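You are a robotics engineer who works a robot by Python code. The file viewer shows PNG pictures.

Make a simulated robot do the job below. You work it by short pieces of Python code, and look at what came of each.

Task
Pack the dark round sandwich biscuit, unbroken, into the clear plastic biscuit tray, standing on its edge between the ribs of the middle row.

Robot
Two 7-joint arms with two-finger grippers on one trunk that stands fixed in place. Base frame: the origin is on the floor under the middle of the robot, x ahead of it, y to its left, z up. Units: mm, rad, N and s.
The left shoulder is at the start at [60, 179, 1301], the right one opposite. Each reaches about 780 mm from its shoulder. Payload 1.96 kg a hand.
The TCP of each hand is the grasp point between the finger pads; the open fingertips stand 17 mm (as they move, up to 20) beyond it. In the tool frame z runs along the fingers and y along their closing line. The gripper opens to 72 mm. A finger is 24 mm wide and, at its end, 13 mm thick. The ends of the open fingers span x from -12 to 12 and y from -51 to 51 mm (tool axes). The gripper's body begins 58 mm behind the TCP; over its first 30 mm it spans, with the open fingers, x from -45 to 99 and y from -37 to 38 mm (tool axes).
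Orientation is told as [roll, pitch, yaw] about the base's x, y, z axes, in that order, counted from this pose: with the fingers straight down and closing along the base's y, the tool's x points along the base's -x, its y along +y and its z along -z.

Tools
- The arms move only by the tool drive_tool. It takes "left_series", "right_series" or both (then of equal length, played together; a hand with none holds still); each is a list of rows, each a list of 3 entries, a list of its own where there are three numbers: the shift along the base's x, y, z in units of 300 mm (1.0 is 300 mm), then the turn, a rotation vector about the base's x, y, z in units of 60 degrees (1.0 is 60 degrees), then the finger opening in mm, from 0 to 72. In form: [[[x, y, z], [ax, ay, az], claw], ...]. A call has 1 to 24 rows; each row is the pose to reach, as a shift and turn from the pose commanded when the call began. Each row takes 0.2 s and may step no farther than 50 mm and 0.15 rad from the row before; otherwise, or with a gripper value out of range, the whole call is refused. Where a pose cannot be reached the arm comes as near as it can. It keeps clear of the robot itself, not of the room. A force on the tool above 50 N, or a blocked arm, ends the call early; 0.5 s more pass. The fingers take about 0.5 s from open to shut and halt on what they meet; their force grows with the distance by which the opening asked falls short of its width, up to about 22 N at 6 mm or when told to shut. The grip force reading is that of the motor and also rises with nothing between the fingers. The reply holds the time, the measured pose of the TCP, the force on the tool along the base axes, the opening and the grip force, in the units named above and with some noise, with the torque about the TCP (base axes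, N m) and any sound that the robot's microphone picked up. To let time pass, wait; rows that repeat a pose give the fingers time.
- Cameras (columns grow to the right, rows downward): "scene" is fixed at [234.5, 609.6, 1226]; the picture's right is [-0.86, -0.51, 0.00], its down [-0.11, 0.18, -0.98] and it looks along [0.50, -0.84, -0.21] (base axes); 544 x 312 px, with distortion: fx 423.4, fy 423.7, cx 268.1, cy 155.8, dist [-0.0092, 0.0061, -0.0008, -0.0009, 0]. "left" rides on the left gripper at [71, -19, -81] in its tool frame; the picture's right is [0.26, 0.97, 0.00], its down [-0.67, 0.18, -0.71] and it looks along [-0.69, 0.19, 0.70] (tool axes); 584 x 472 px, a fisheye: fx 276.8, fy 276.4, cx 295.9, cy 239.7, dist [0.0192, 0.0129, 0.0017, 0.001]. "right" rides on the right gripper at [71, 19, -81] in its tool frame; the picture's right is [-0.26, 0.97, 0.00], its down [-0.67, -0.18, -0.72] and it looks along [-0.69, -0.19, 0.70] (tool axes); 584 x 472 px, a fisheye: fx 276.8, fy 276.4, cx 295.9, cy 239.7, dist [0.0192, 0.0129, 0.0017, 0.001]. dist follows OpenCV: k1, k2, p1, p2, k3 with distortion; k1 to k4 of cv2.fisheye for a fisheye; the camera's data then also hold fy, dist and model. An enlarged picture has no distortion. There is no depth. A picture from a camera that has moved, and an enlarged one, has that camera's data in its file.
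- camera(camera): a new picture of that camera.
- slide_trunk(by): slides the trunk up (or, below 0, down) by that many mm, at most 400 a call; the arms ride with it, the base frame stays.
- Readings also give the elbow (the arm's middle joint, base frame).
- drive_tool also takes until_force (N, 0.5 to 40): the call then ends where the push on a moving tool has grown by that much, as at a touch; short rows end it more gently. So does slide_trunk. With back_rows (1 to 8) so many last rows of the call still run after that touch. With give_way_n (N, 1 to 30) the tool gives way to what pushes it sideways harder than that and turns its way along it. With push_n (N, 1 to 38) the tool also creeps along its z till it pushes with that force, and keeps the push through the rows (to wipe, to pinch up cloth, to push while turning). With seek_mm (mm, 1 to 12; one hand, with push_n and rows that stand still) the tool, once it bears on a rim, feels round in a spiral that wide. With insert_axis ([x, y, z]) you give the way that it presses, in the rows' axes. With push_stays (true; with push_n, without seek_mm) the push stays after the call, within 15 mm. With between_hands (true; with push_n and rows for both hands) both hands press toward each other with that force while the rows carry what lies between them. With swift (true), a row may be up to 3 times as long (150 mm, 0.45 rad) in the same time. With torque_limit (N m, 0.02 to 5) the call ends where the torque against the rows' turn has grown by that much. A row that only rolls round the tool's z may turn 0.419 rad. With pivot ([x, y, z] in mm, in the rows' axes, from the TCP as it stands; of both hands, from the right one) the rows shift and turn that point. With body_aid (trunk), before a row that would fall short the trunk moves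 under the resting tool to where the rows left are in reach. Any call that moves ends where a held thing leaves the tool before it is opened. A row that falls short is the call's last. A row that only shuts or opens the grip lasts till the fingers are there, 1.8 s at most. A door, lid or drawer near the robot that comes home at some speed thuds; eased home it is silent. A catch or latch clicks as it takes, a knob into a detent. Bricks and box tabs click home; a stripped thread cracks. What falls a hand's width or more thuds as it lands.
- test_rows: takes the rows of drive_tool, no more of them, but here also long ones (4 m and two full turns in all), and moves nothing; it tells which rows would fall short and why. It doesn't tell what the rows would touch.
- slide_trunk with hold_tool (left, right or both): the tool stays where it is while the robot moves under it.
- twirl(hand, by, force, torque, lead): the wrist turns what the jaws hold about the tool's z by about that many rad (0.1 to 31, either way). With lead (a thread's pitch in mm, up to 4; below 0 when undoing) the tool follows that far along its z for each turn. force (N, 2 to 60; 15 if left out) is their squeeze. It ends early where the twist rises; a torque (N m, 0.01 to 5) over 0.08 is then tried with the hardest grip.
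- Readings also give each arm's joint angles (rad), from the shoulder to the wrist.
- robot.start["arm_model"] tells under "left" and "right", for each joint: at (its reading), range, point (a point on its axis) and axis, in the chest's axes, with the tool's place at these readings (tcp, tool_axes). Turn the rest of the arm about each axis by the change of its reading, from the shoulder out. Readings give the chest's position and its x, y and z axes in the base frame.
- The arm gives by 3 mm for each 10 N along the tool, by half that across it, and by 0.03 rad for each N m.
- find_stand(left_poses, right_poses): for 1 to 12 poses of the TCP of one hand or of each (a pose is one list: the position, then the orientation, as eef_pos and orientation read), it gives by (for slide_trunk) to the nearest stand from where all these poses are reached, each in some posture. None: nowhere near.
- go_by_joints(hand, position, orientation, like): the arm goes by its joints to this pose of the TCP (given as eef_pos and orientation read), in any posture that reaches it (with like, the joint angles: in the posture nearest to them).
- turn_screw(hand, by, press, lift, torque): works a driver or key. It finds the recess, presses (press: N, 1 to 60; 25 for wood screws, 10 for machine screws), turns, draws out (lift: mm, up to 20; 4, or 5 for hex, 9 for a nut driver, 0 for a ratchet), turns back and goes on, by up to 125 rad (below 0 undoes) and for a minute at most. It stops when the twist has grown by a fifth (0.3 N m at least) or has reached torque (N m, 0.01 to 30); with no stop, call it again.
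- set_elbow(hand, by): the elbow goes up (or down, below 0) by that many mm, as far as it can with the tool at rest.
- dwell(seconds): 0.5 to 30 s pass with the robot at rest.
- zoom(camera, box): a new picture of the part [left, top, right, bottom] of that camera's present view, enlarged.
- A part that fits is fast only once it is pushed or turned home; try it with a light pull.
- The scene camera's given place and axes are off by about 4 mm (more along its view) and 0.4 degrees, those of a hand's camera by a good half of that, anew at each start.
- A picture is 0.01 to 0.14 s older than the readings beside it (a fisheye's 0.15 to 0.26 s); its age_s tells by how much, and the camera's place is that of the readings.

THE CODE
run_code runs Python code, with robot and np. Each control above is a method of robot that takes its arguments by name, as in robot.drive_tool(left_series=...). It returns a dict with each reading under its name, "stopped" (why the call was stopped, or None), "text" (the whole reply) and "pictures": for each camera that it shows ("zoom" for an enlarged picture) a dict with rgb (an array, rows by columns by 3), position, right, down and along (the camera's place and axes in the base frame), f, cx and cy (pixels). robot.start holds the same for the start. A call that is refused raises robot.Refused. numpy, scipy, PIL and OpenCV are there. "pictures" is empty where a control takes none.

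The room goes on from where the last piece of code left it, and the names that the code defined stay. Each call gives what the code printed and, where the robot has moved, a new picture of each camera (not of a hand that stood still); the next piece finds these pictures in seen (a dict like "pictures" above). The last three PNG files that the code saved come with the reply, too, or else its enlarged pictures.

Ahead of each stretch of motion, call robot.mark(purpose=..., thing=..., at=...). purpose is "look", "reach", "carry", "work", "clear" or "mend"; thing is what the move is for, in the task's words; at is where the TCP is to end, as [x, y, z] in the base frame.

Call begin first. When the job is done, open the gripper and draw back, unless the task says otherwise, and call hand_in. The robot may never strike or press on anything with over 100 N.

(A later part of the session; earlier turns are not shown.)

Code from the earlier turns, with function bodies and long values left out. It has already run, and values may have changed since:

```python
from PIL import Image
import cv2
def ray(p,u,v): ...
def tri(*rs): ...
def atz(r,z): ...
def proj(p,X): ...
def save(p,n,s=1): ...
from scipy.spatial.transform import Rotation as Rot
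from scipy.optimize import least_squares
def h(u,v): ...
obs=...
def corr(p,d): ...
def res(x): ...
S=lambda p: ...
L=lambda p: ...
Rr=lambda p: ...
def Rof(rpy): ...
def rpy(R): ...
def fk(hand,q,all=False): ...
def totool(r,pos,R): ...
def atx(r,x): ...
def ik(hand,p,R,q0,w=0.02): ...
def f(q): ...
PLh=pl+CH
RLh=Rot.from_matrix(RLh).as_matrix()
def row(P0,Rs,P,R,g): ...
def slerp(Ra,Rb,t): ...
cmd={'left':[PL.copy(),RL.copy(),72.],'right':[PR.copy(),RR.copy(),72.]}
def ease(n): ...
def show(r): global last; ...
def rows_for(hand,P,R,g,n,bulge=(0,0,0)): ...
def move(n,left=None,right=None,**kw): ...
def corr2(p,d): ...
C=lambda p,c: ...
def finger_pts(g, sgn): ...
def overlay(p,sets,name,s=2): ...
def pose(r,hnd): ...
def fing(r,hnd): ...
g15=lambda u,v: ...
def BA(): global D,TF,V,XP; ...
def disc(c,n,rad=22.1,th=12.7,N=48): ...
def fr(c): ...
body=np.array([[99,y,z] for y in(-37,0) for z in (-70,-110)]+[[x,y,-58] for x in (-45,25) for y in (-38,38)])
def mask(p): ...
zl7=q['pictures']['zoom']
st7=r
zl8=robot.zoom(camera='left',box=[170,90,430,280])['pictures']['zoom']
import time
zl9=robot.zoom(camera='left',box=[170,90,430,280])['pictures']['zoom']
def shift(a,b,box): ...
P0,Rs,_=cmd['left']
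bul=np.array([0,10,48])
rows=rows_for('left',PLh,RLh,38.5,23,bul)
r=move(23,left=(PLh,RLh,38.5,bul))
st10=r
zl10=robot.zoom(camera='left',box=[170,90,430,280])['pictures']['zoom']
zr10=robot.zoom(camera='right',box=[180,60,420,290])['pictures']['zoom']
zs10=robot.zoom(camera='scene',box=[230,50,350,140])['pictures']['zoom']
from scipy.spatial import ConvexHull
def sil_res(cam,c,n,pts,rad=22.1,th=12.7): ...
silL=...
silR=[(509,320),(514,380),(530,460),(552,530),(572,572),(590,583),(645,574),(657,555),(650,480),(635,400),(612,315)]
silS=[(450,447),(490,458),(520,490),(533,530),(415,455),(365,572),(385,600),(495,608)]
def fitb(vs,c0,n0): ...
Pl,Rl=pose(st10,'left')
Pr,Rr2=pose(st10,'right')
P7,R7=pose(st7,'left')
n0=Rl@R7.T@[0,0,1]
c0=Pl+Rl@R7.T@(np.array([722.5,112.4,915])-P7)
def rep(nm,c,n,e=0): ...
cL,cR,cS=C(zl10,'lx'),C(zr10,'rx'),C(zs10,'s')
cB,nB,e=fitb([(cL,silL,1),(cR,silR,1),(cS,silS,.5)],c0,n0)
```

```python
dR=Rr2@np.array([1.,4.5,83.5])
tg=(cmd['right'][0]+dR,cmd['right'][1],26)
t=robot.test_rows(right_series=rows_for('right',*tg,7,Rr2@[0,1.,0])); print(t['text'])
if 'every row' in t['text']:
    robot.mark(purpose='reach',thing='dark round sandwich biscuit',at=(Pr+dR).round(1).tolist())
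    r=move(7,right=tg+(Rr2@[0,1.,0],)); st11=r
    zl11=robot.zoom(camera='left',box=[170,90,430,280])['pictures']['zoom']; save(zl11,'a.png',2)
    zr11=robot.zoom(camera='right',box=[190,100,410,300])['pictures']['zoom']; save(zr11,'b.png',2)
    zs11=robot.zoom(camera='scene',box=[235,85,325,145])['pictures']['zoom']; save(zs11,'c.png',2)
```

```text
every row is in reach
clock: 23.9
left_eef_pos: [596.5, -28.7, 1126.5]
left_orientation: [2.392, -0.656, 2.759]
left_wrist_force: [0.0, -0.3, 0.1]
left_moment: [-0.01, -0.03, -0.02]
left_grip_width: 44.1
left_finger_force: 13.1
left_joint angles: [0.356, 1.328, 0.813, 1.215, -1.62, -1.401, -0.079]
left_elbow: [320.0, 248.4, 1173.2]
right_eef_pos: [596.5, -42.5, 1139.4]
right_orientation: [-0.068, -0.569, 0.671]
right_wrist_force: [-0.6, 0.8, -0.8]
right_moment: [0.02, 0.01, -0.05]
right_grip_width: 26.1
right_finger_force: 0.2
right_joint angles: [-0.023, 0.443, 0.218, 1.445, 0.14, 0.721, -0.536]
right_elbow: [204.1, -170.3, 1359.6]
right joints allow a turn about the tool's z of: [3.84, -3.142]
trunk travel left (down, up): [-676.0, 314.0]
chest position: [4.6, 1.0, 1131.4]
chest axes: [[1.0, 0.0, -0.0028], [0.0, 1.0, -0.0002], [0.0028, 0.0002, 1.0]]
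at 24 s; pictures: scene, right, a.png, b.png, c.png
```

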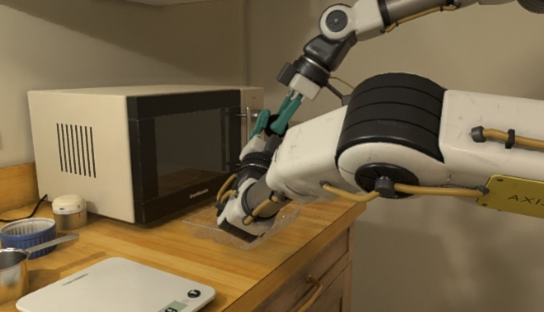

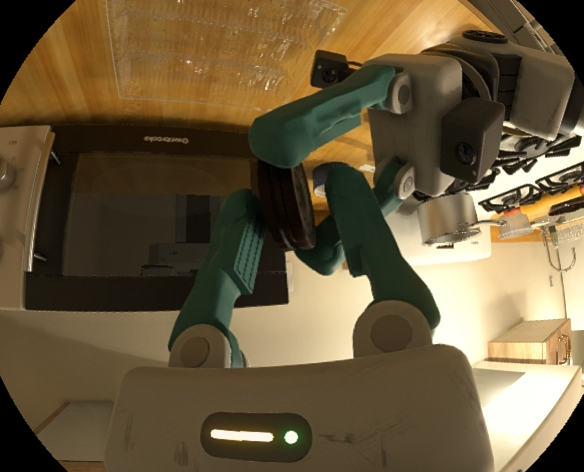

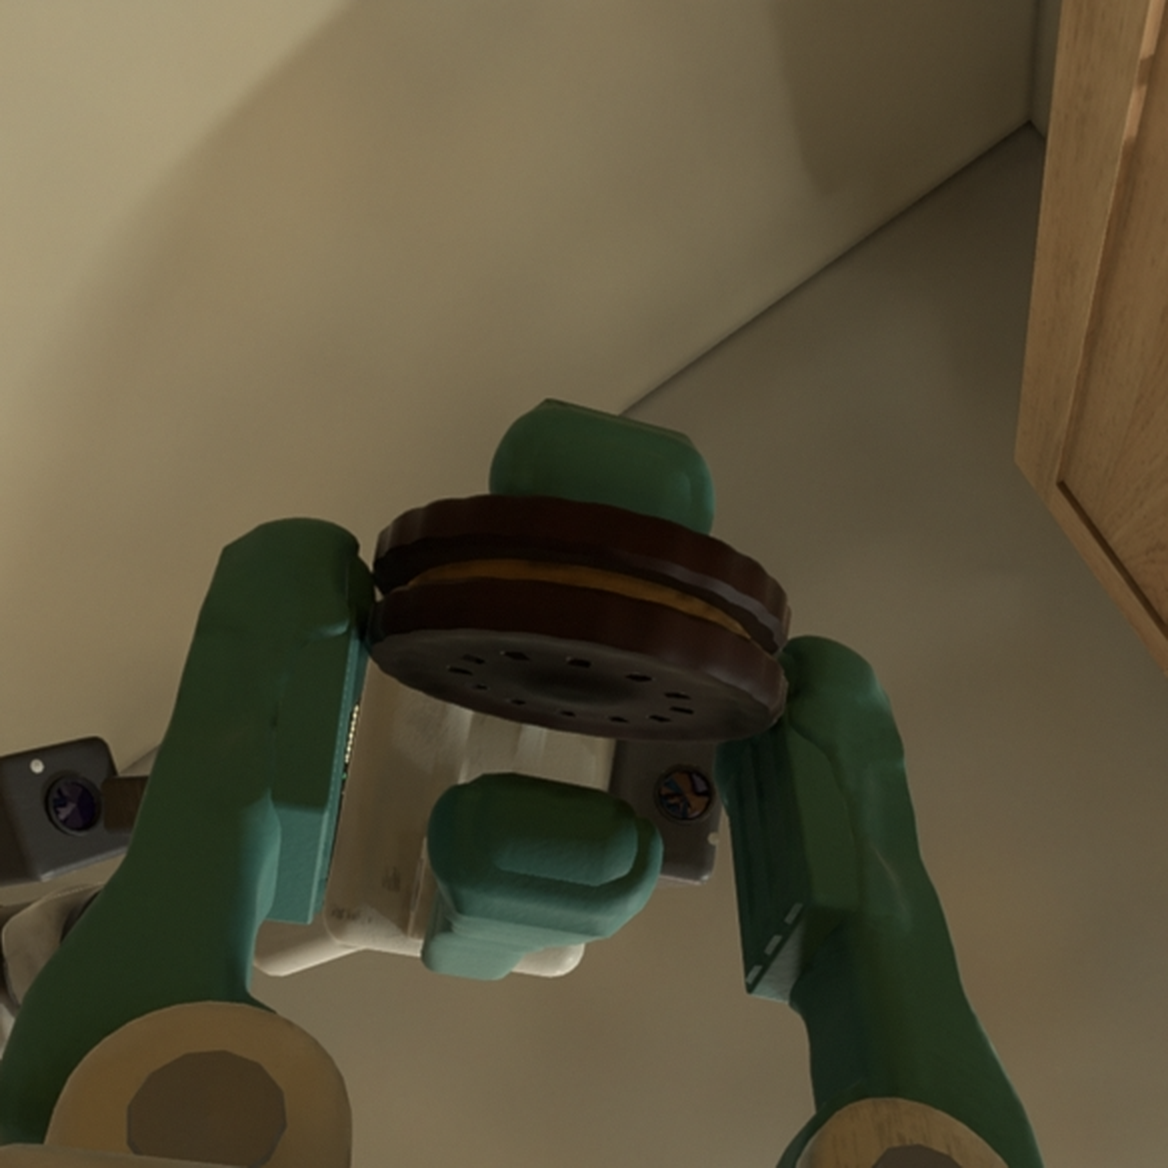

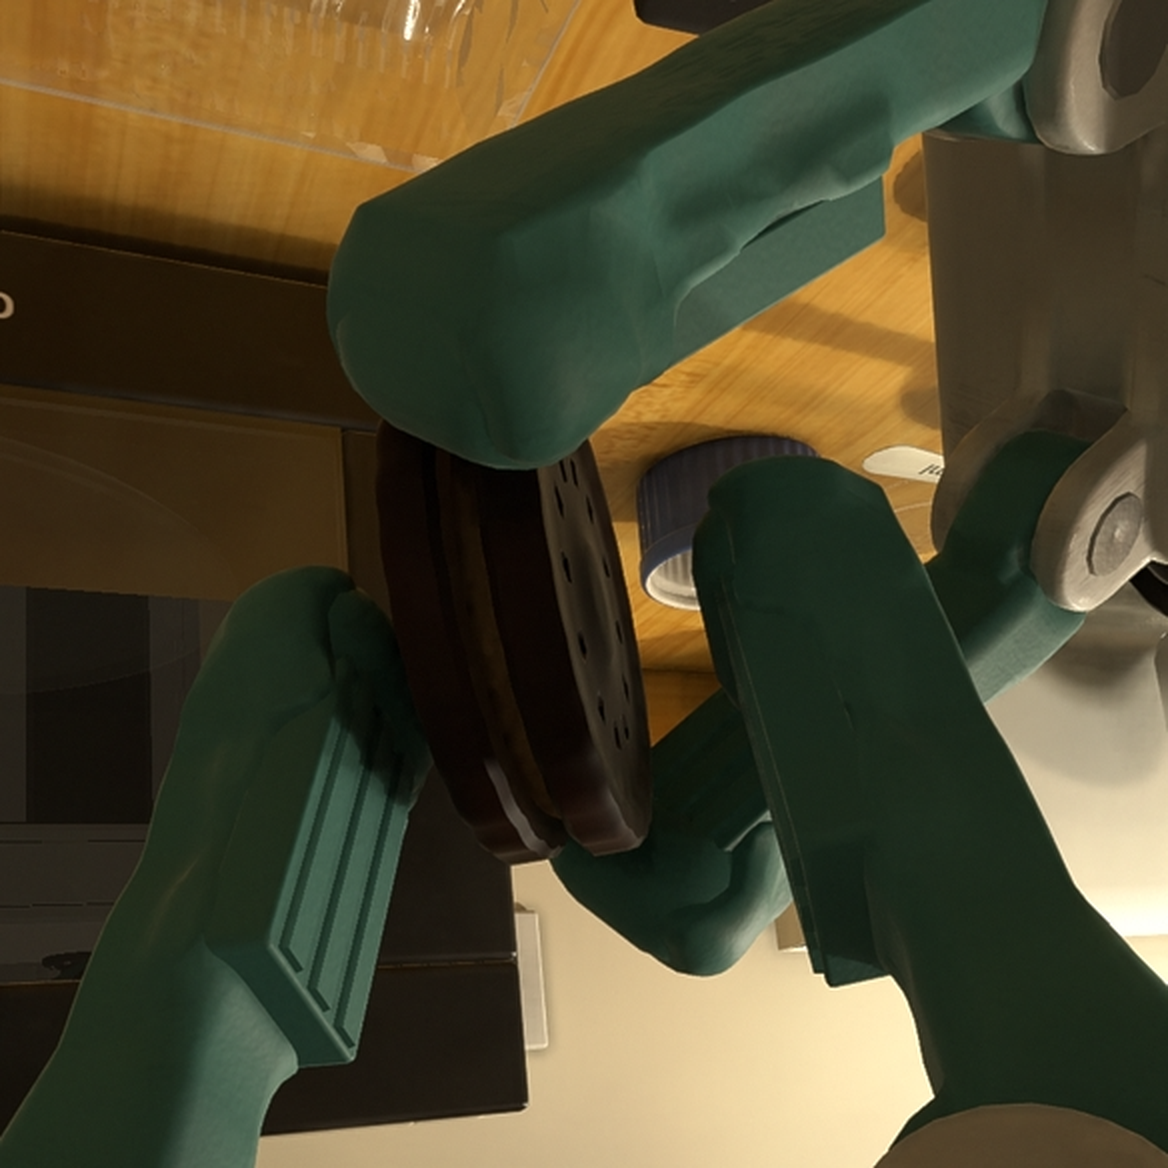

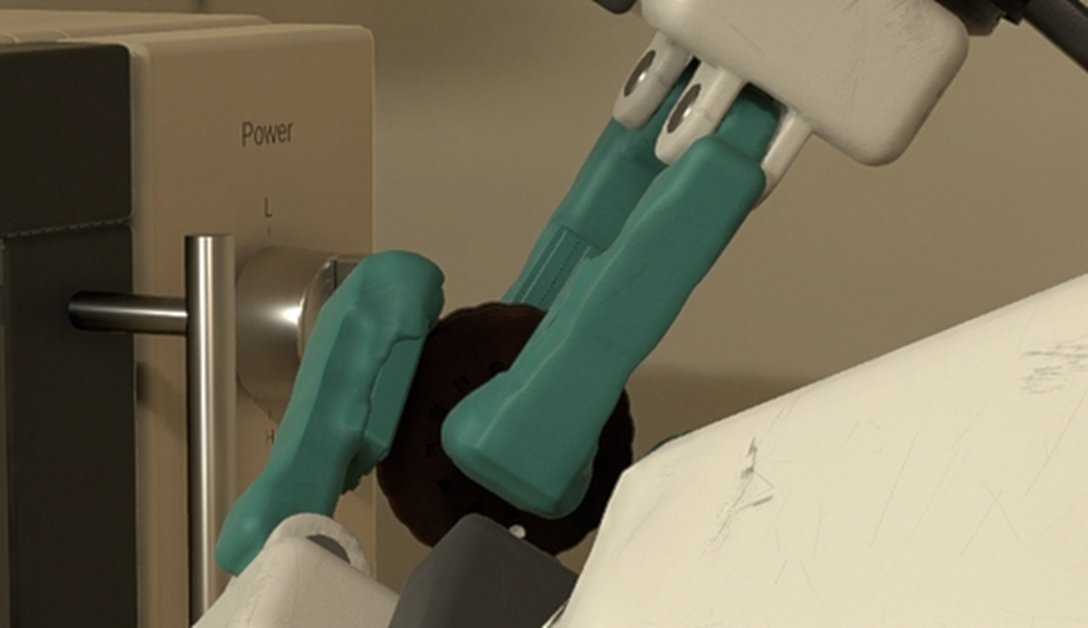

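```python
Pl,Rl=pose(st11,'left'); Pr,Rr2=pose(st11,'right')
cL,cR,cS=C(zl11,'lx'),C(zr11,'rx'),C(zs11,'s')
silR=[(378,440),(378,520),(390,620),(412,705),(435,765),(475,832),(505,864),(600,855),(640,846),(652,790),(645,690),(625,570),(592,445)]
rep('old',cB,nB)
for rad in (21.6,22.1):
    c1,n1,e=fitb([(cR,silR,1)],cB,nB); rep('R',c1,n1,e)
c1,n1,e=fitb([(cR,silR,1),(C(zs10,'s'),silS,.5)],cB,nB); rep('R+S',c1,n1,e)
# pad corners as seen by right camera
for nm,q,x in [('-y base near',(271,946),7.4),('-y base far',(354,1060),-7.4),('-y tip',(335,705),7.4),('+y base far',(830,986),-7.4),('+y base near',(806,830),7.4),('+y tip',(722,585),7.4)]:
    print(nm,atx(totool(ray(cR,*h(*q)),Pr,Rr2),x))
# right fingertips and biscuit as seen by left camera, in right tool frame
def atzt(r,z): o,d=r; return (o+d*(z-o[2])/d[2]).round(1)
for nm,q,z in [('-y outer corner',(548,402),17),('-y outer corner',(690,440),17),('+y outer corner',(455,912),17),('+y outer corner',(605,935),17),('wide',(492,480),12),('wide',(714,500),12),('wide',(428,840),12),('wide',(662,862),12),('top face centre',(572,688),14)]:
    print(nm,atzt(totool(ray(cL,*h(*q)),Pr,Rr2),z))
overlay(cR,[(disc(c1,n1),(0,255,0))],'b.png',1.5)
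```

```text
old [ 604.3  -39.3 1127.1] [-0.613  0.79  -0.024] 0 in right tool [-0.2 -1.4 14.9] [ 0.003  0.999 -0.042] in left [ 8.5 -0.1 10.1]
R [ 606.9  -39.3 1122.1] [-0.601  0.798 -0.053] 0.23 in right tool [ 0.8 -2.6 20.2] [ 0.007  1.    -0.009] in left [13.4 -1.1  7.6]
R [ 606.9  -39.3 1122.1] [-0.601  0.798 -0.053] 0.23 in right tool [ 0.8 -2.6 20.2] [ 0.007  1.    -0.009] in left [13.4 -1.1  7.6]
R+S [ 603.6  -40.6 1124.2] [-0.586  0.805 -0.092] 0.87 in right tool [ 2.5 -1.8 16.6] [0.014 0.999 0.033] in left [10.1 -2.8  9.3]
-y base near [  7.4 -18.8 -19.4]
-y base far [ -7.4 -18.6 -19.4]
-y tip [  7.4 -17.4   5.2]
+y base far [ -7.4  17.9 -19.2]
+y base near [  7.4  18.3 -17.4]
+y tip [ 7.4 15.2 10.1]
-y outer corner [  7.1 -25.4  17. ]
-y outer corner [ -8.7 -25.4  17. ]
+y outer corner [ 7.6 28.8 17. ]
+y outer corner [-7.9 28.6 17. ]
wide [ 11.1 -17.9  12. ]
wide [-13.8 -21.9  12. ]
wide [11.2 21.8 12. ]
wide [-14.2  19.7  12. ]
top face centre [-0.9  3.3 14. ]
at 24 s; pictures: b.png
```

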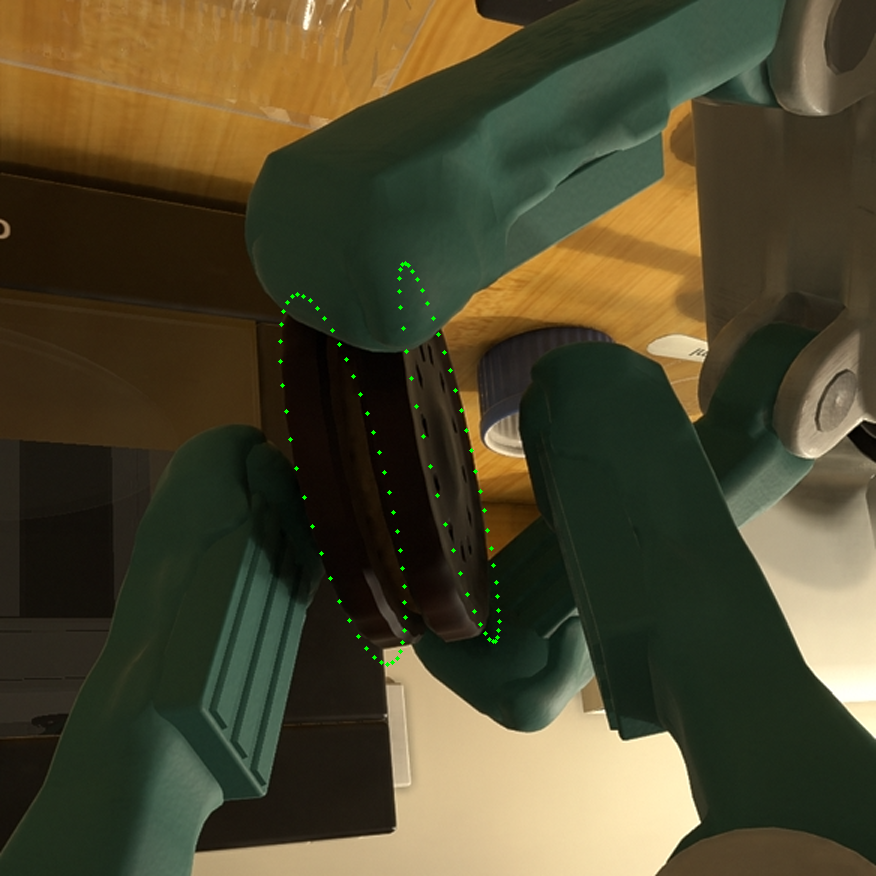

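```python
d=Rr2@np.array([0,-2.6,.5])
robot.mark(purpose='reach',thing='dark round sandwich biscuit',at=(Pr+d).round(1).tolist())
P0,Rs,_=cmd['right']; P1=P0+d
r=robot.drive_tool(right_series=[row(P0,Rs,P1,Rs,g) for g in (21,16)]); show(r); cmd['right']=[P1,Rs,16]; st12=r
zl12=robot.zoom(camera='left',box=[170,90,430,280])['pictures']['zoom']; save(zl12,'a.png',2)
zr12=robot.zoom(camera='right',box=[190,100,410,300])['pictures']['zoom']
def saveg(p,n,s=2,g=.6):
    im=Image.fromarray((255*(p['rgb']/255.)**g).astype(np.uint8)); im.resize((int(im.width*s),int(im.height*s)),Image.LANCZOS).save(n)
saveg(zr12,'b.png')
```

```text
clock: 24.8
left_eef_pos: [596.3, -28.7, 1126.5]
left_orientation: [2.392, -0.656, 2.759]
left_wrist_force: [-0.8, -0.7, -0.1]
left_moment: [0.0, 0.0, 0.06]
left_grip_width: 44.1
left_finger_force: 13.0
left_joint angles: [0.356, 1.328, 0.813, 1.213, -1.62, -1.401, -0.079]
left_elbow: [320.0, 248.4, 1173.2]
right_eef_pos: [598.3, -45.1, 1139.5]
right_orientation: [-0.068, -0.569, 0.671]
right_wrist_force: [-0.5, 0.6, 0.1]
right_moment: [-0.02, 0.01, 0.01]
right_grip_width: 16.2
right_finger_force: 0.1
right_joint angles: [-0.016, 0.449, 0.218, 1.436, 0.143, 0.726, -0.545]
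right_elbow: [205.6, -168.6, 1362.3]
right joints allow a turn about the tool's z of: [3.84, -2.967]
trunk travel left (down, up): [-676.0, 314.0]
chest position: [4.4, 1.0, 1131.4]
chest axes: [[1.0, 0.0, -0.0027], [0.0, 1.0, -0.0002], [0.0027, 0.0002, 1.0]]
at 25 s; pictures: scene, right, a.png, b.png
```

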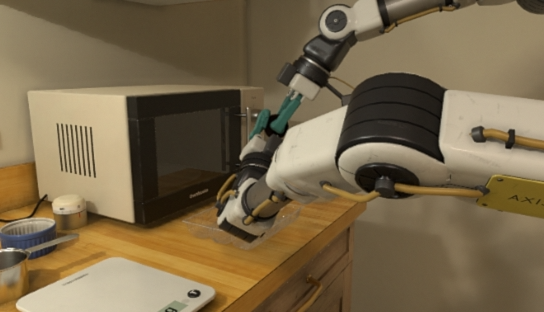

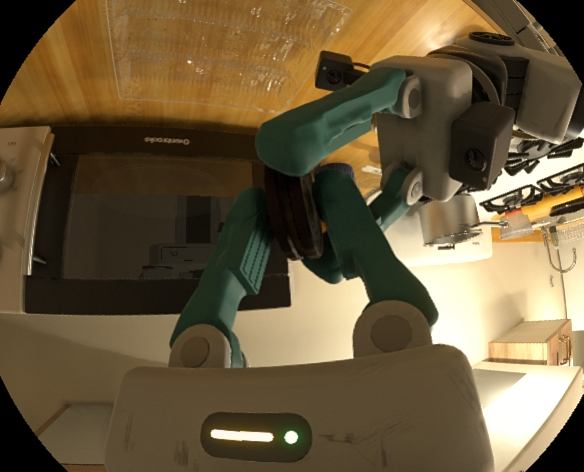

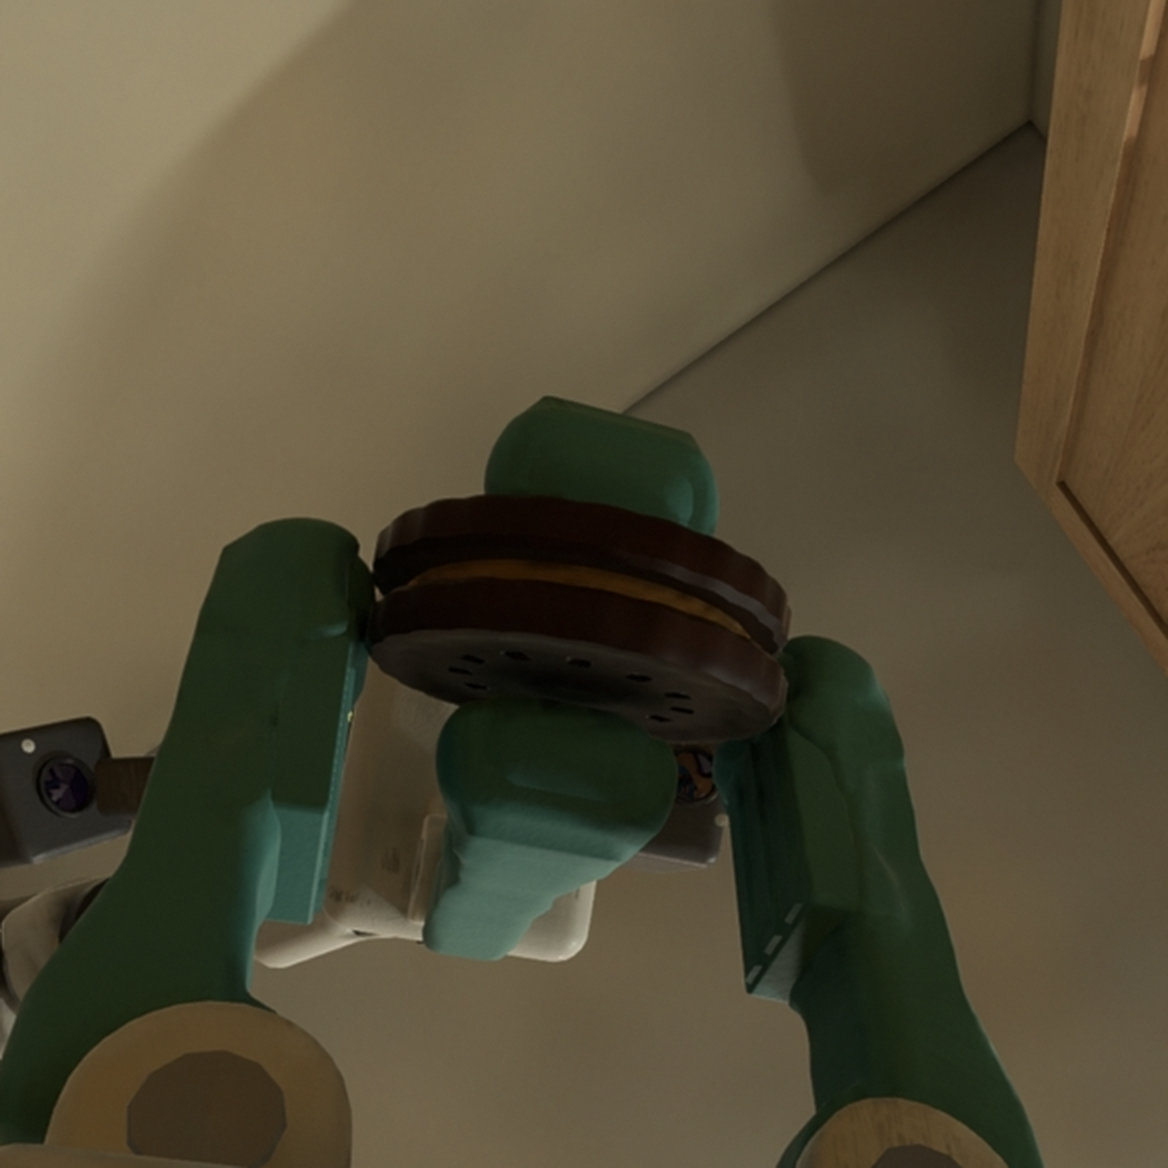

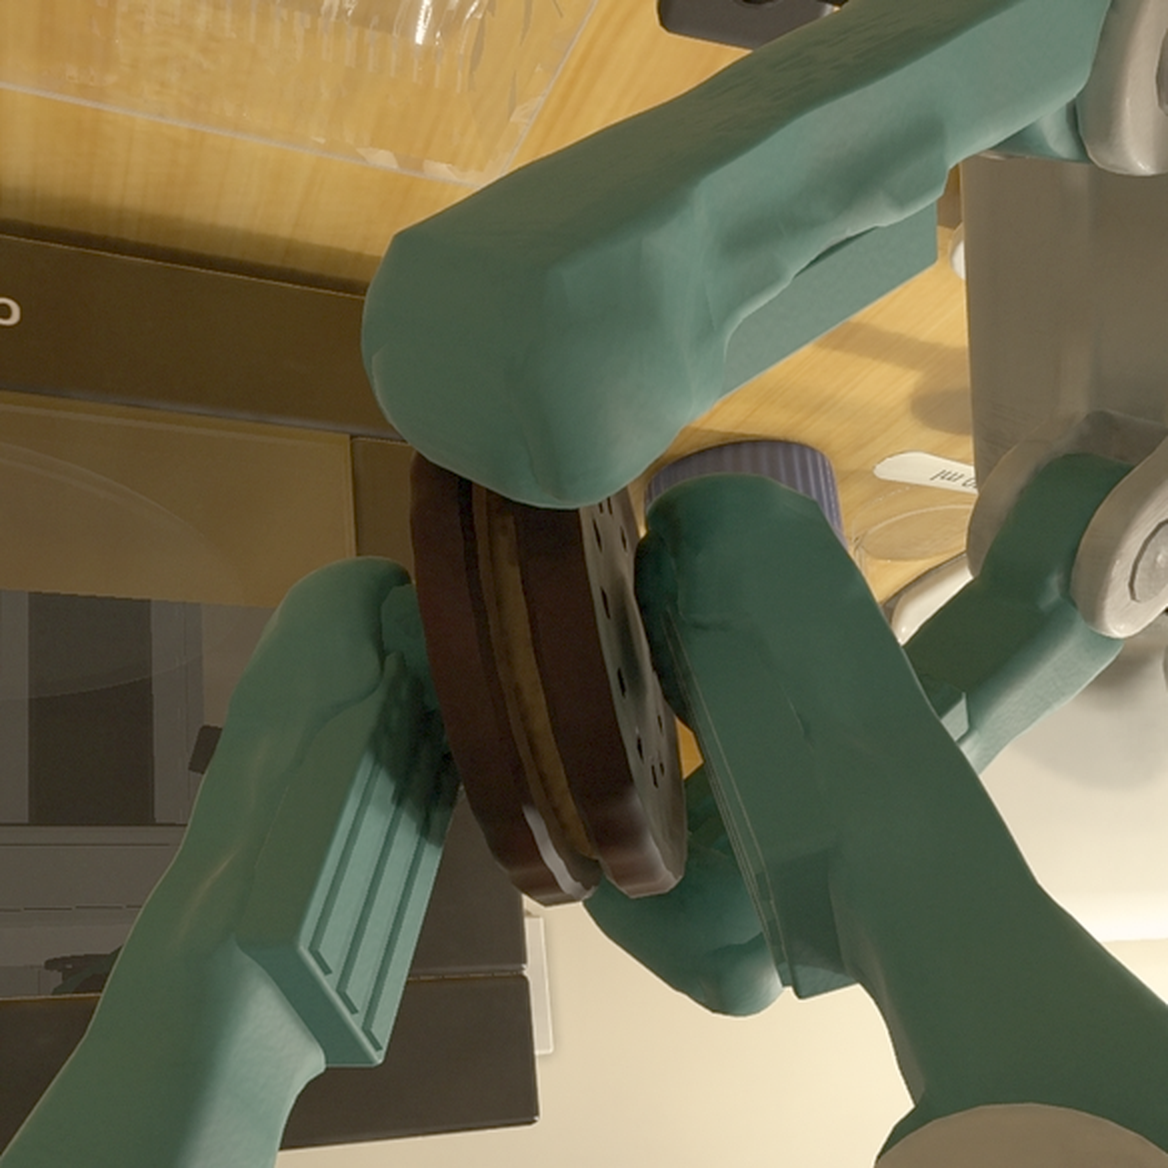

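```python
P0,Rs,_=cmd['right']
r=robot.drive_tool(right_series=[row(P0,Rs,P0,Rs,g) for g in (12.3,8.5)]); show(r); cmd['right'][2]=8.5; st13=r
zl13=robot.zoom(camera='left',box=[170,90,430,280])['pictures']['zoom']; saveg(zl13,'a.png',1.5)
zr13=robot.zoom(camera='right',box=[190,100,410,300])['pictures']['zoom']; saveg(zr13,'b.png',1.5)
```

```text
clock: 25.8
left_eef_pos: [596.6, -29.2, 1126.7]
left_orientation: [2.391, -0.656, 2.759]
left_wrist_force: [1.3, -1.8, -0.6]
left_mean force: [0.03, -0.91, 0.23]
left_moment: [0.0, -0.04, 0.0]
left_grip_width: 44.1
left_finger_force: 12.9
left_joint angles: [0.354, 1.328, 0.813, 1.213, -1.62, -1.4, -0.079]
left_elbow: [320.0, 248.4, 1173.2]
right_eef_pos: [598.4, -44.6, 1139.1]
right_orientation: [-0.071, -0.574, 0.67]
right_wrist_force: [-0.3, 1.8, 0.0]
right_mean force: [-0.71, 1.1, 0.2]
right_moment: [0.04, 0.03, -0.01]
right_grip_width: 12.4
right_finger_force: 9.3
right_joint angles: [-0.012, 0.447, 0.222, 1.442, 0.148, 0.719, -0.548]
right_elbow: [205.6, -168.6, 1362.3]
right joints allow a turn about the tool's z of: [3.84, -2.967]
trunk travel left (down, up): [-676.0, 314.0]
chest position: [4.5, 1.0, 1131.4]
chest axes: [[1.0, 0.0, -0.0027], [0.0, 1.0, -0.0001], [0.0027, 0.0001, 1.0]]
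at 26 s; pictures: scene, right, a.png, b.png
```

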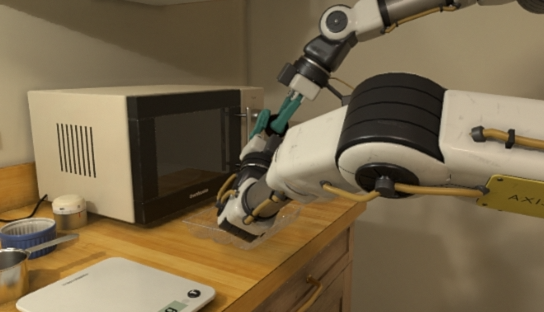

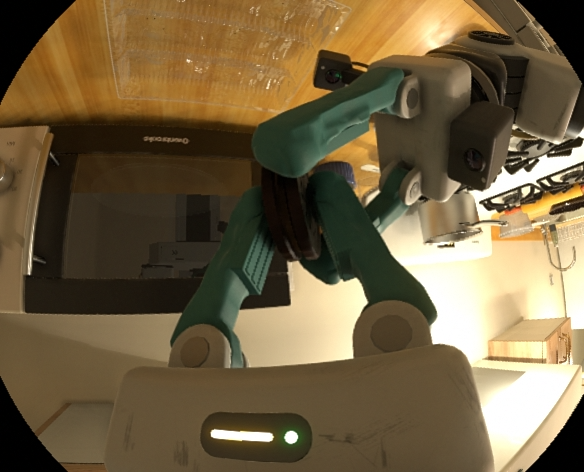

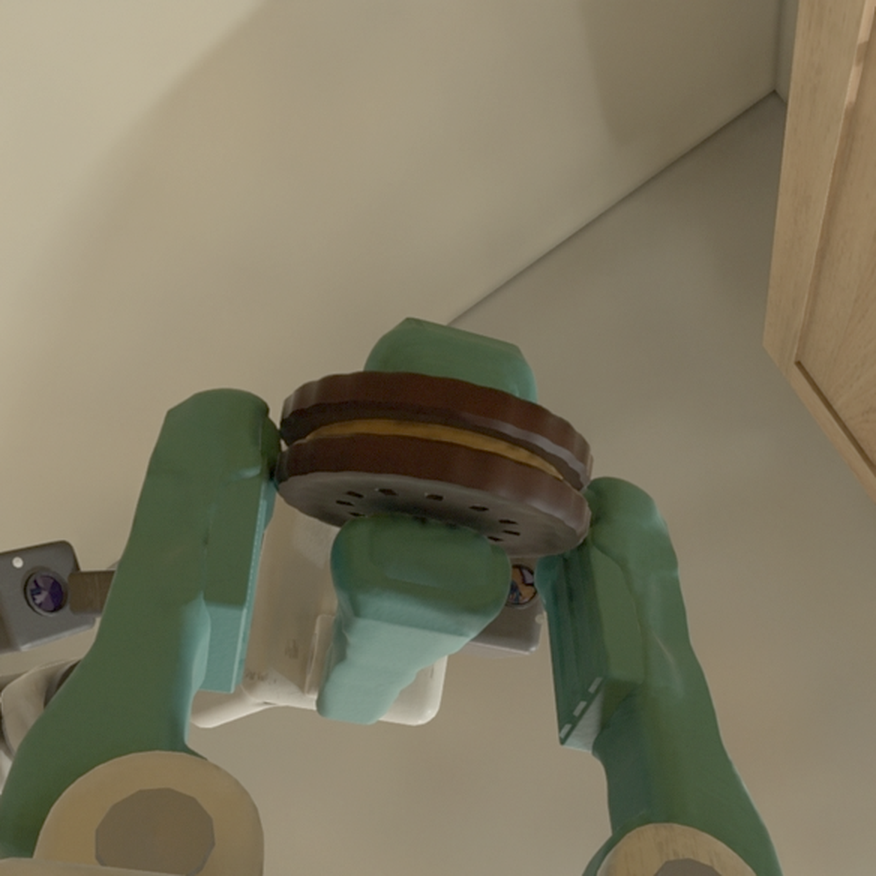

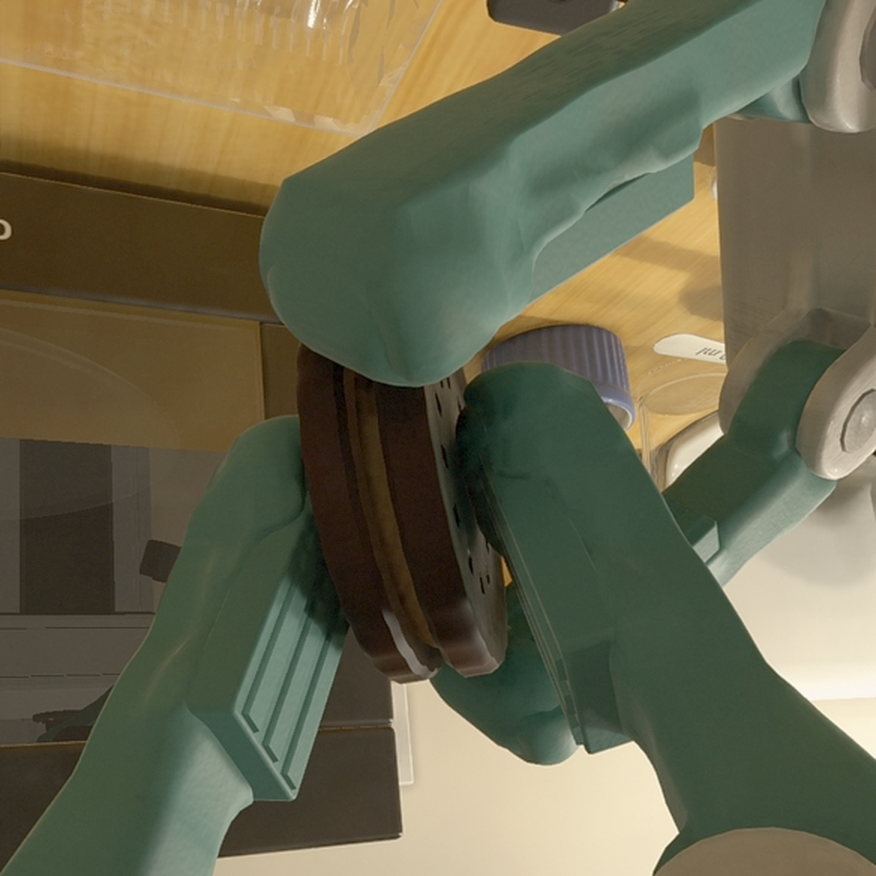

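```python
offR=np.array(st13['right_eef_pos'])-cmd['right'][0]; print(offR)
RRp=Rof([0,-np.radians(30),0]); preR=np.array([683.,-70,990])
Lend=cmd['left'][0]+[-186,110,5]
P0,Rs,_=cmd['left']; Q0,Qs,_=cmd['right']
Lrows=rows_for('left',Lend,Rs,64,10,(10,30,0)); Rrows=rows_for('right',preR-offR,RRp,8.5,12,(5,-4,8))
Lall=Lrows+[Lrows[-1]]*6; Rall=[row(Q0,Qs,Q0,Qs,8.5)]*4+Rrows
t=robot.test_rows(left_series=Lall,right_series=Rall); print(t['text'])
if 'every row' in t['text']:
    robot.mark(purpose='clear',thing='dark round sandwich biscuit',at=Lend.round(1).tolist())
    r=robot.drive_tool(left_series=[row(P0,Rs,P0,Rs,64)]); print(r['stopped'],r['left_grip_width'],r['right_grip_width'],r['right_finger_force']); cmd['left'][2]=64
    if r['left_grip_width']>55 and r['right_finger_force']>5:
        robot.mark(purpose='carry',thing='dark round sandwich biscuit',at=preR.tolist())
        r=robot.drive_tool(left_series=Lall,right_series=Rall); show(r); st14=r
        cmd['left'][0]=Lend; cmd['right']=[preR-offR,RRp,8.5]
    zr14=robot.zoom(camera='right',box=[150,10,430,280])['pictures']['zoom']; save(zr14,'a.png',2)
    zs14=robot.zoom(camera='scene',box=[175,160,315,255])['pictures']['zoom']; save(zs14,'b.png',2)
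```

```text
[-0.79281853  0.70524459  0.44589749]
every row is in reach
None 63.6 12.4 9.8
clock: 31.1
left_eef_pos: [412.2, 81.3, 1131.1]
left_orientation: [2.393, -0.649, 2.754]
left_wrist_force: [0.9, 0.2, -0.1]
left_moment: [0.01, 0.02, 0.04]
left_grip_width: 63.6
left_finger_force: 0.0
left_joint angles: [0.937, 0.974, 0.801, 2.142, -1.749, -1.606, -0.401]
left_elbow: [222.0, 354.2, 1263.3]
right_eef_pos: [683.7, -73.0, 990.8]
right_orientation: [-0.005, -0.523, 0.008]
right_wrist_force: [-0.2, 0.3, 0.5]
right_moment: [0.01, -0.03, 0.03]
right_grip_width: 12.4
right_finger_force: 9.4
right_joint angles: [-0.279, 0.962, -0.152, 1.056, 0.023, 0.616, 0.201]
right_elbow: [292.1, -116.7, 1259.1]
left joints allow a turn about the tool's z of: [2.618, -3.316]
right joints allow a turn about the tool's z of: [3.142, -3.665]
trunk travel left (down, up): [-676.0, 314.0]
chest position: [3.7, 1.2, 1131.7]
chest axes: [[1.0, 0.0, -0.0024], [0.0, 1.0, -0.0007], [0.0024, 0.0007, 1.0]]
at 31 s; pictures: scene, right, left, a.png, b.png
```

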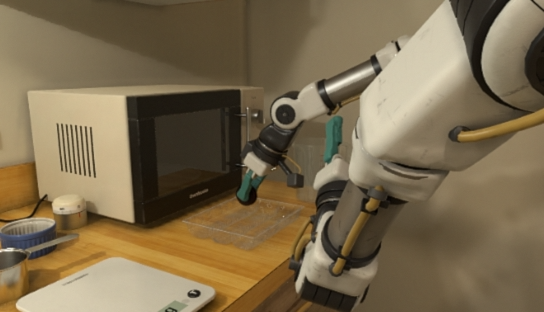

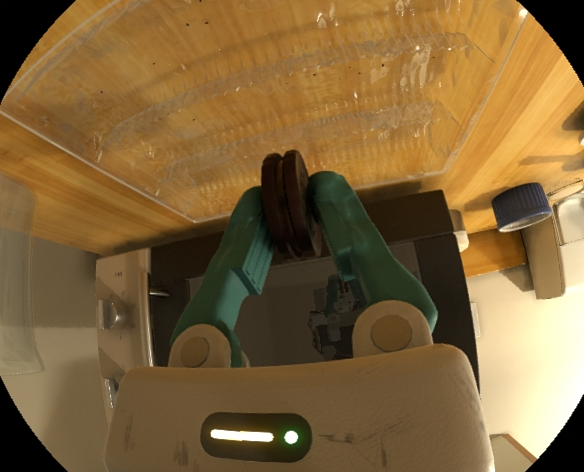

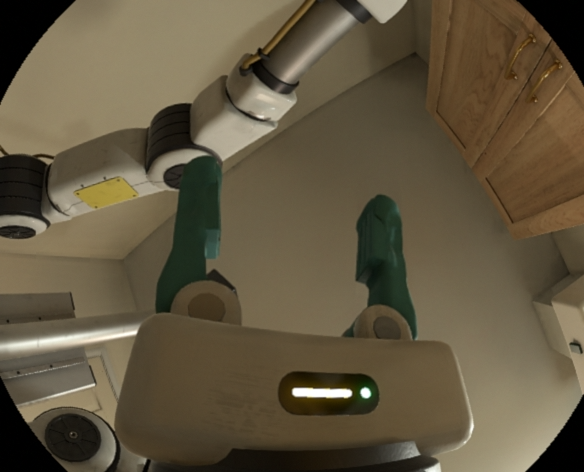

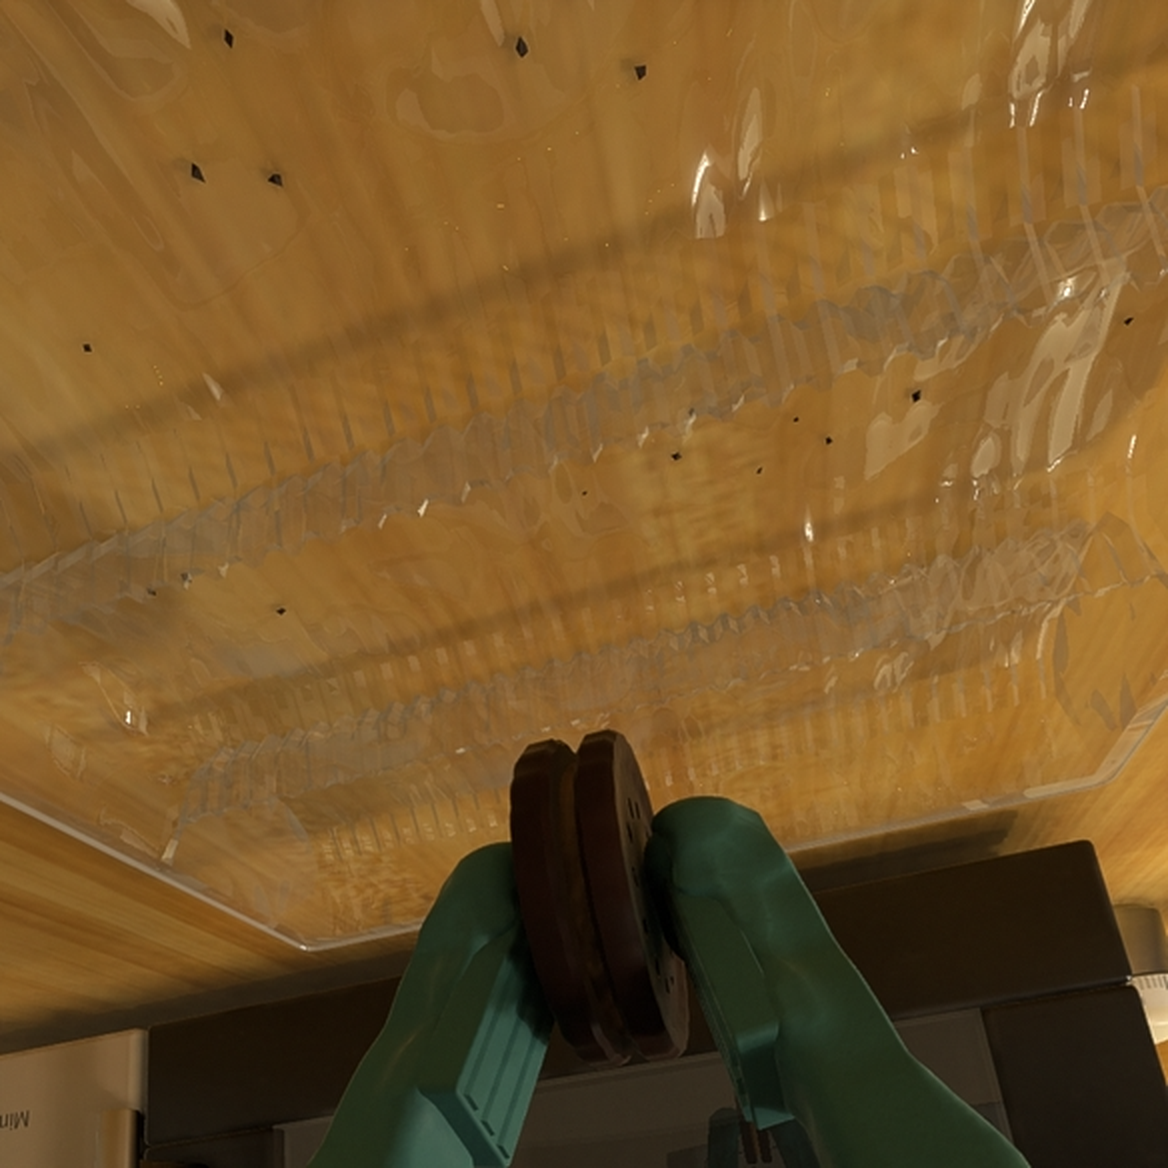

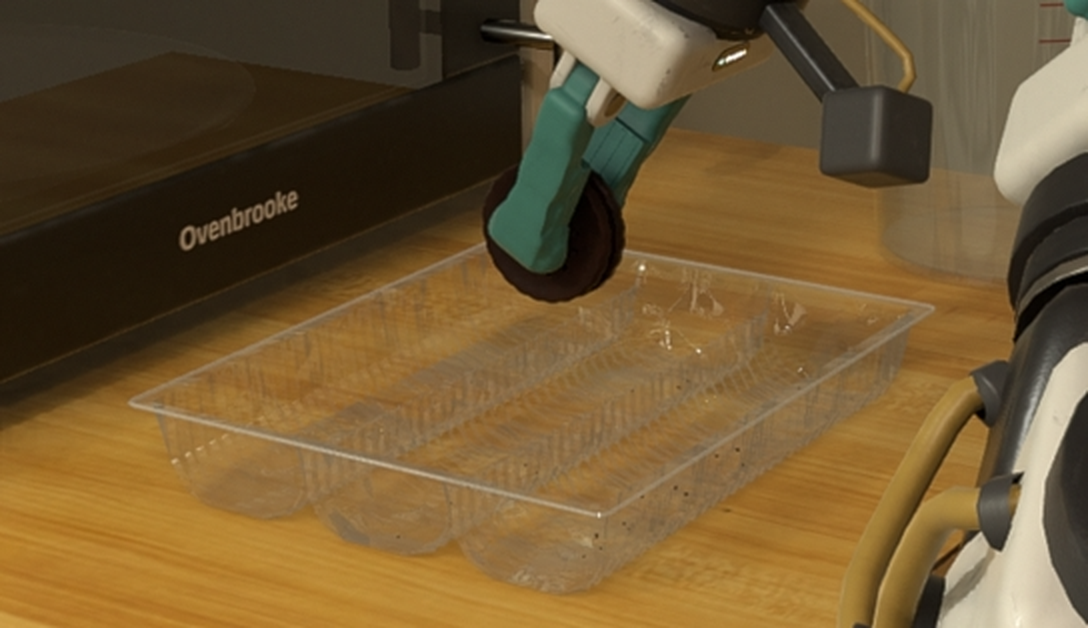

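```python
for n,q in dict(k2=(521,47),k3=(641,72),k4=(676,456),k5=(584,493),k6=(692,413),c_fm=(304,947),c_fp=(1108,779)).items():
    print(n,(proj(C(zr14,'rx'),XP[n])[0]*2).round(),q); obs[n]=[o for o in obs[n] if o[0]!='r3']+[('r3',zr14,*h(*q))]
for n,q in dict(c_nm=(933,308),c_np=(602,515),c_fp=(131,403)).items():
    print(n,(proj(C(zs14,'s'),XP[n])[0]*2).round(),q)
views=['l','r','l1','l2','r2','r3']; BA()
Pr,Rr2=pose(st14,'right'); cR=C(zr14,'r3'); cS=C(zs14,'s')
silR=[(528,746),(511,790),(511,850),(522,920),(540,985),(560,1035),(590,1064),(660,1059),(686,1045),(689,980),(640,770),(620,733),(590,732)]
silS=[(484,225),(488,195),(500,175),(495,262),(520,290),(555,302),(590,293),(612,272),(625,235),(620,205)]
def fitb(vs,c0,n0,rad=21.9,th=12.2):
    def f(x):
        n=Rot.from_rotvec(x[3:]/20).apply(n0); return np.r_[np.concatenate([np.array(sil_res(cam,c0+x[:3],n,p,rad,th))*w for cam,p,w in vs]),x[3:]*.1]
    x=np.zeros(6)
    for i in range(30):
        J=np.array([(f(x+e*.1)-f(x-e*.1))/.2 for e in np.eye(6)]).T; x=x-.6*np.linalg.lstsq(J,f(x),rcond=None)[0]
    return c0+x[:3],Rot.from_rotvec(x[3:]/20).apply(n0),np.sqrt(np.mean(f(x)**2))
c0=Pr+Rr2@[0,0,15]; n0=Rr2[:,1]
rep('R',*fitb([(cR,silR,1)],c0,n0))
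cB,nB,e=fitb([(cR,silR,1),(cS,silS,.7)],c0,n0); rep('R+S',cB,nB,e)
xm=np.mean([XP[k][0] for k in('c_nm','c_fm','c_np','c_fp')]); print('row x',xm)
ys=np.arange(-160,21,6.)
lines=[(np.c_[0*ys+xm,ys,0*ys+909.8],(255,0,0)),(np.c_[0*ys+xm-25.5,ys,0*ys+930],(0,0,255)),(np.c_[0*ys+xm+25.5,ys,0*ys+930],(0,0,255))]
overlay(cR,[(disc(cB,nB,21.9,12.2),(0,255,0))]+lines,'a.png'); overlay(cS,[(disc(cB,nB,21.9,12.2),(0,255,0))]+lines,'b.png')
zr15=robot.zoom(camera='right',box=[215,45,335,165])['pictures']['zoom']
g=zr15['rgb'].astype(float); b=cv2.GaussianBlur(g,(0,0),25); Image.fromarray(np.clip(b+(g-b)*3,0,255).astype(np.uint8)).resize((1168,1168),Image.LANCZOS).save('c.png')
```

```text
k2 [536.  65.] (521, 47)
k3 [652.  87.] (641, 72)
k4 [683. 461.] (676, 456)
k5 [593. 497.] (584, 493)
k6 [699. 417.] (692, 413)
c_fm [315. 948.] (304, 947)
c_fp [1110.  779.] (1108, 779)
c_nm [935. 306.] (933, 308)
c_np [603. 514.] (602, 515)
c_fp [129. 401.] (131, 403)
[[ 0.14 -0.52 -0.52  1.59 -0.   -0.68]
 [ 0.33  1.71 -0.48  1.05  0.86  1.15]
 [ 0.44 -1.69  1.48 -0.44 -0.39 -0.33]
 [ 0.33 -0.1   0.23 -0.07  0.59  0.92]
 [-0.06 -0.29  0.27  0.39 -0.48  0.11]
 [-0.36 -0.46 -0.65  0.71 -0.3  -0.19]
 [-0.21 -0.11 -0.38  0.05 -0.09 -0.25]
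 [-0.46  0.83 -0.03 -0.61 -0.4  -0.23]
 [ 1.16  0.14  0.76 -0.22  0.84 -0.29]] 25.820623254615803 [  8.8  25.1 -50.1   7.5  28.9 -21. ]
bis [726.9 109.3 921.2]
c_nm [ 606.5 -169.8  941.8]
c_fm [ 771.  -170.1  941.2]
c_np [607.   28.4 940.5]
c_fp [771.3  29.3 940.7]
knot [617.8 -55.4 909.9]
k1 [633.3 -57.4 910.8]
k2 [638.3 -59.9 911.2]
k3 [643.3 -49.  911.3]
k4 [686.8 -51.9 911.2]
k5 [688.2 -66.8 911.4]
k6 [680.4 -48.7 911.6]
R [688.3 -71.4 980. ] [-0.027  1.     0.   ] 0.25 in right tool [ 1.4  1.7 11.6] [ 0.016  1.    -0.015] in left [169.4 -41.  -36.2]
R+S [688.3 -71.4 980.3] [-0.023  1.    -0.002] 0.33 in right tool [ 1.2  1.6 11.4] [ 0.014  1.    -0.011] in left [169.3 -40.8 -36. ]
row x 688.9146727192843
at 31 s; pictures: a.png, b.png, c.png
```

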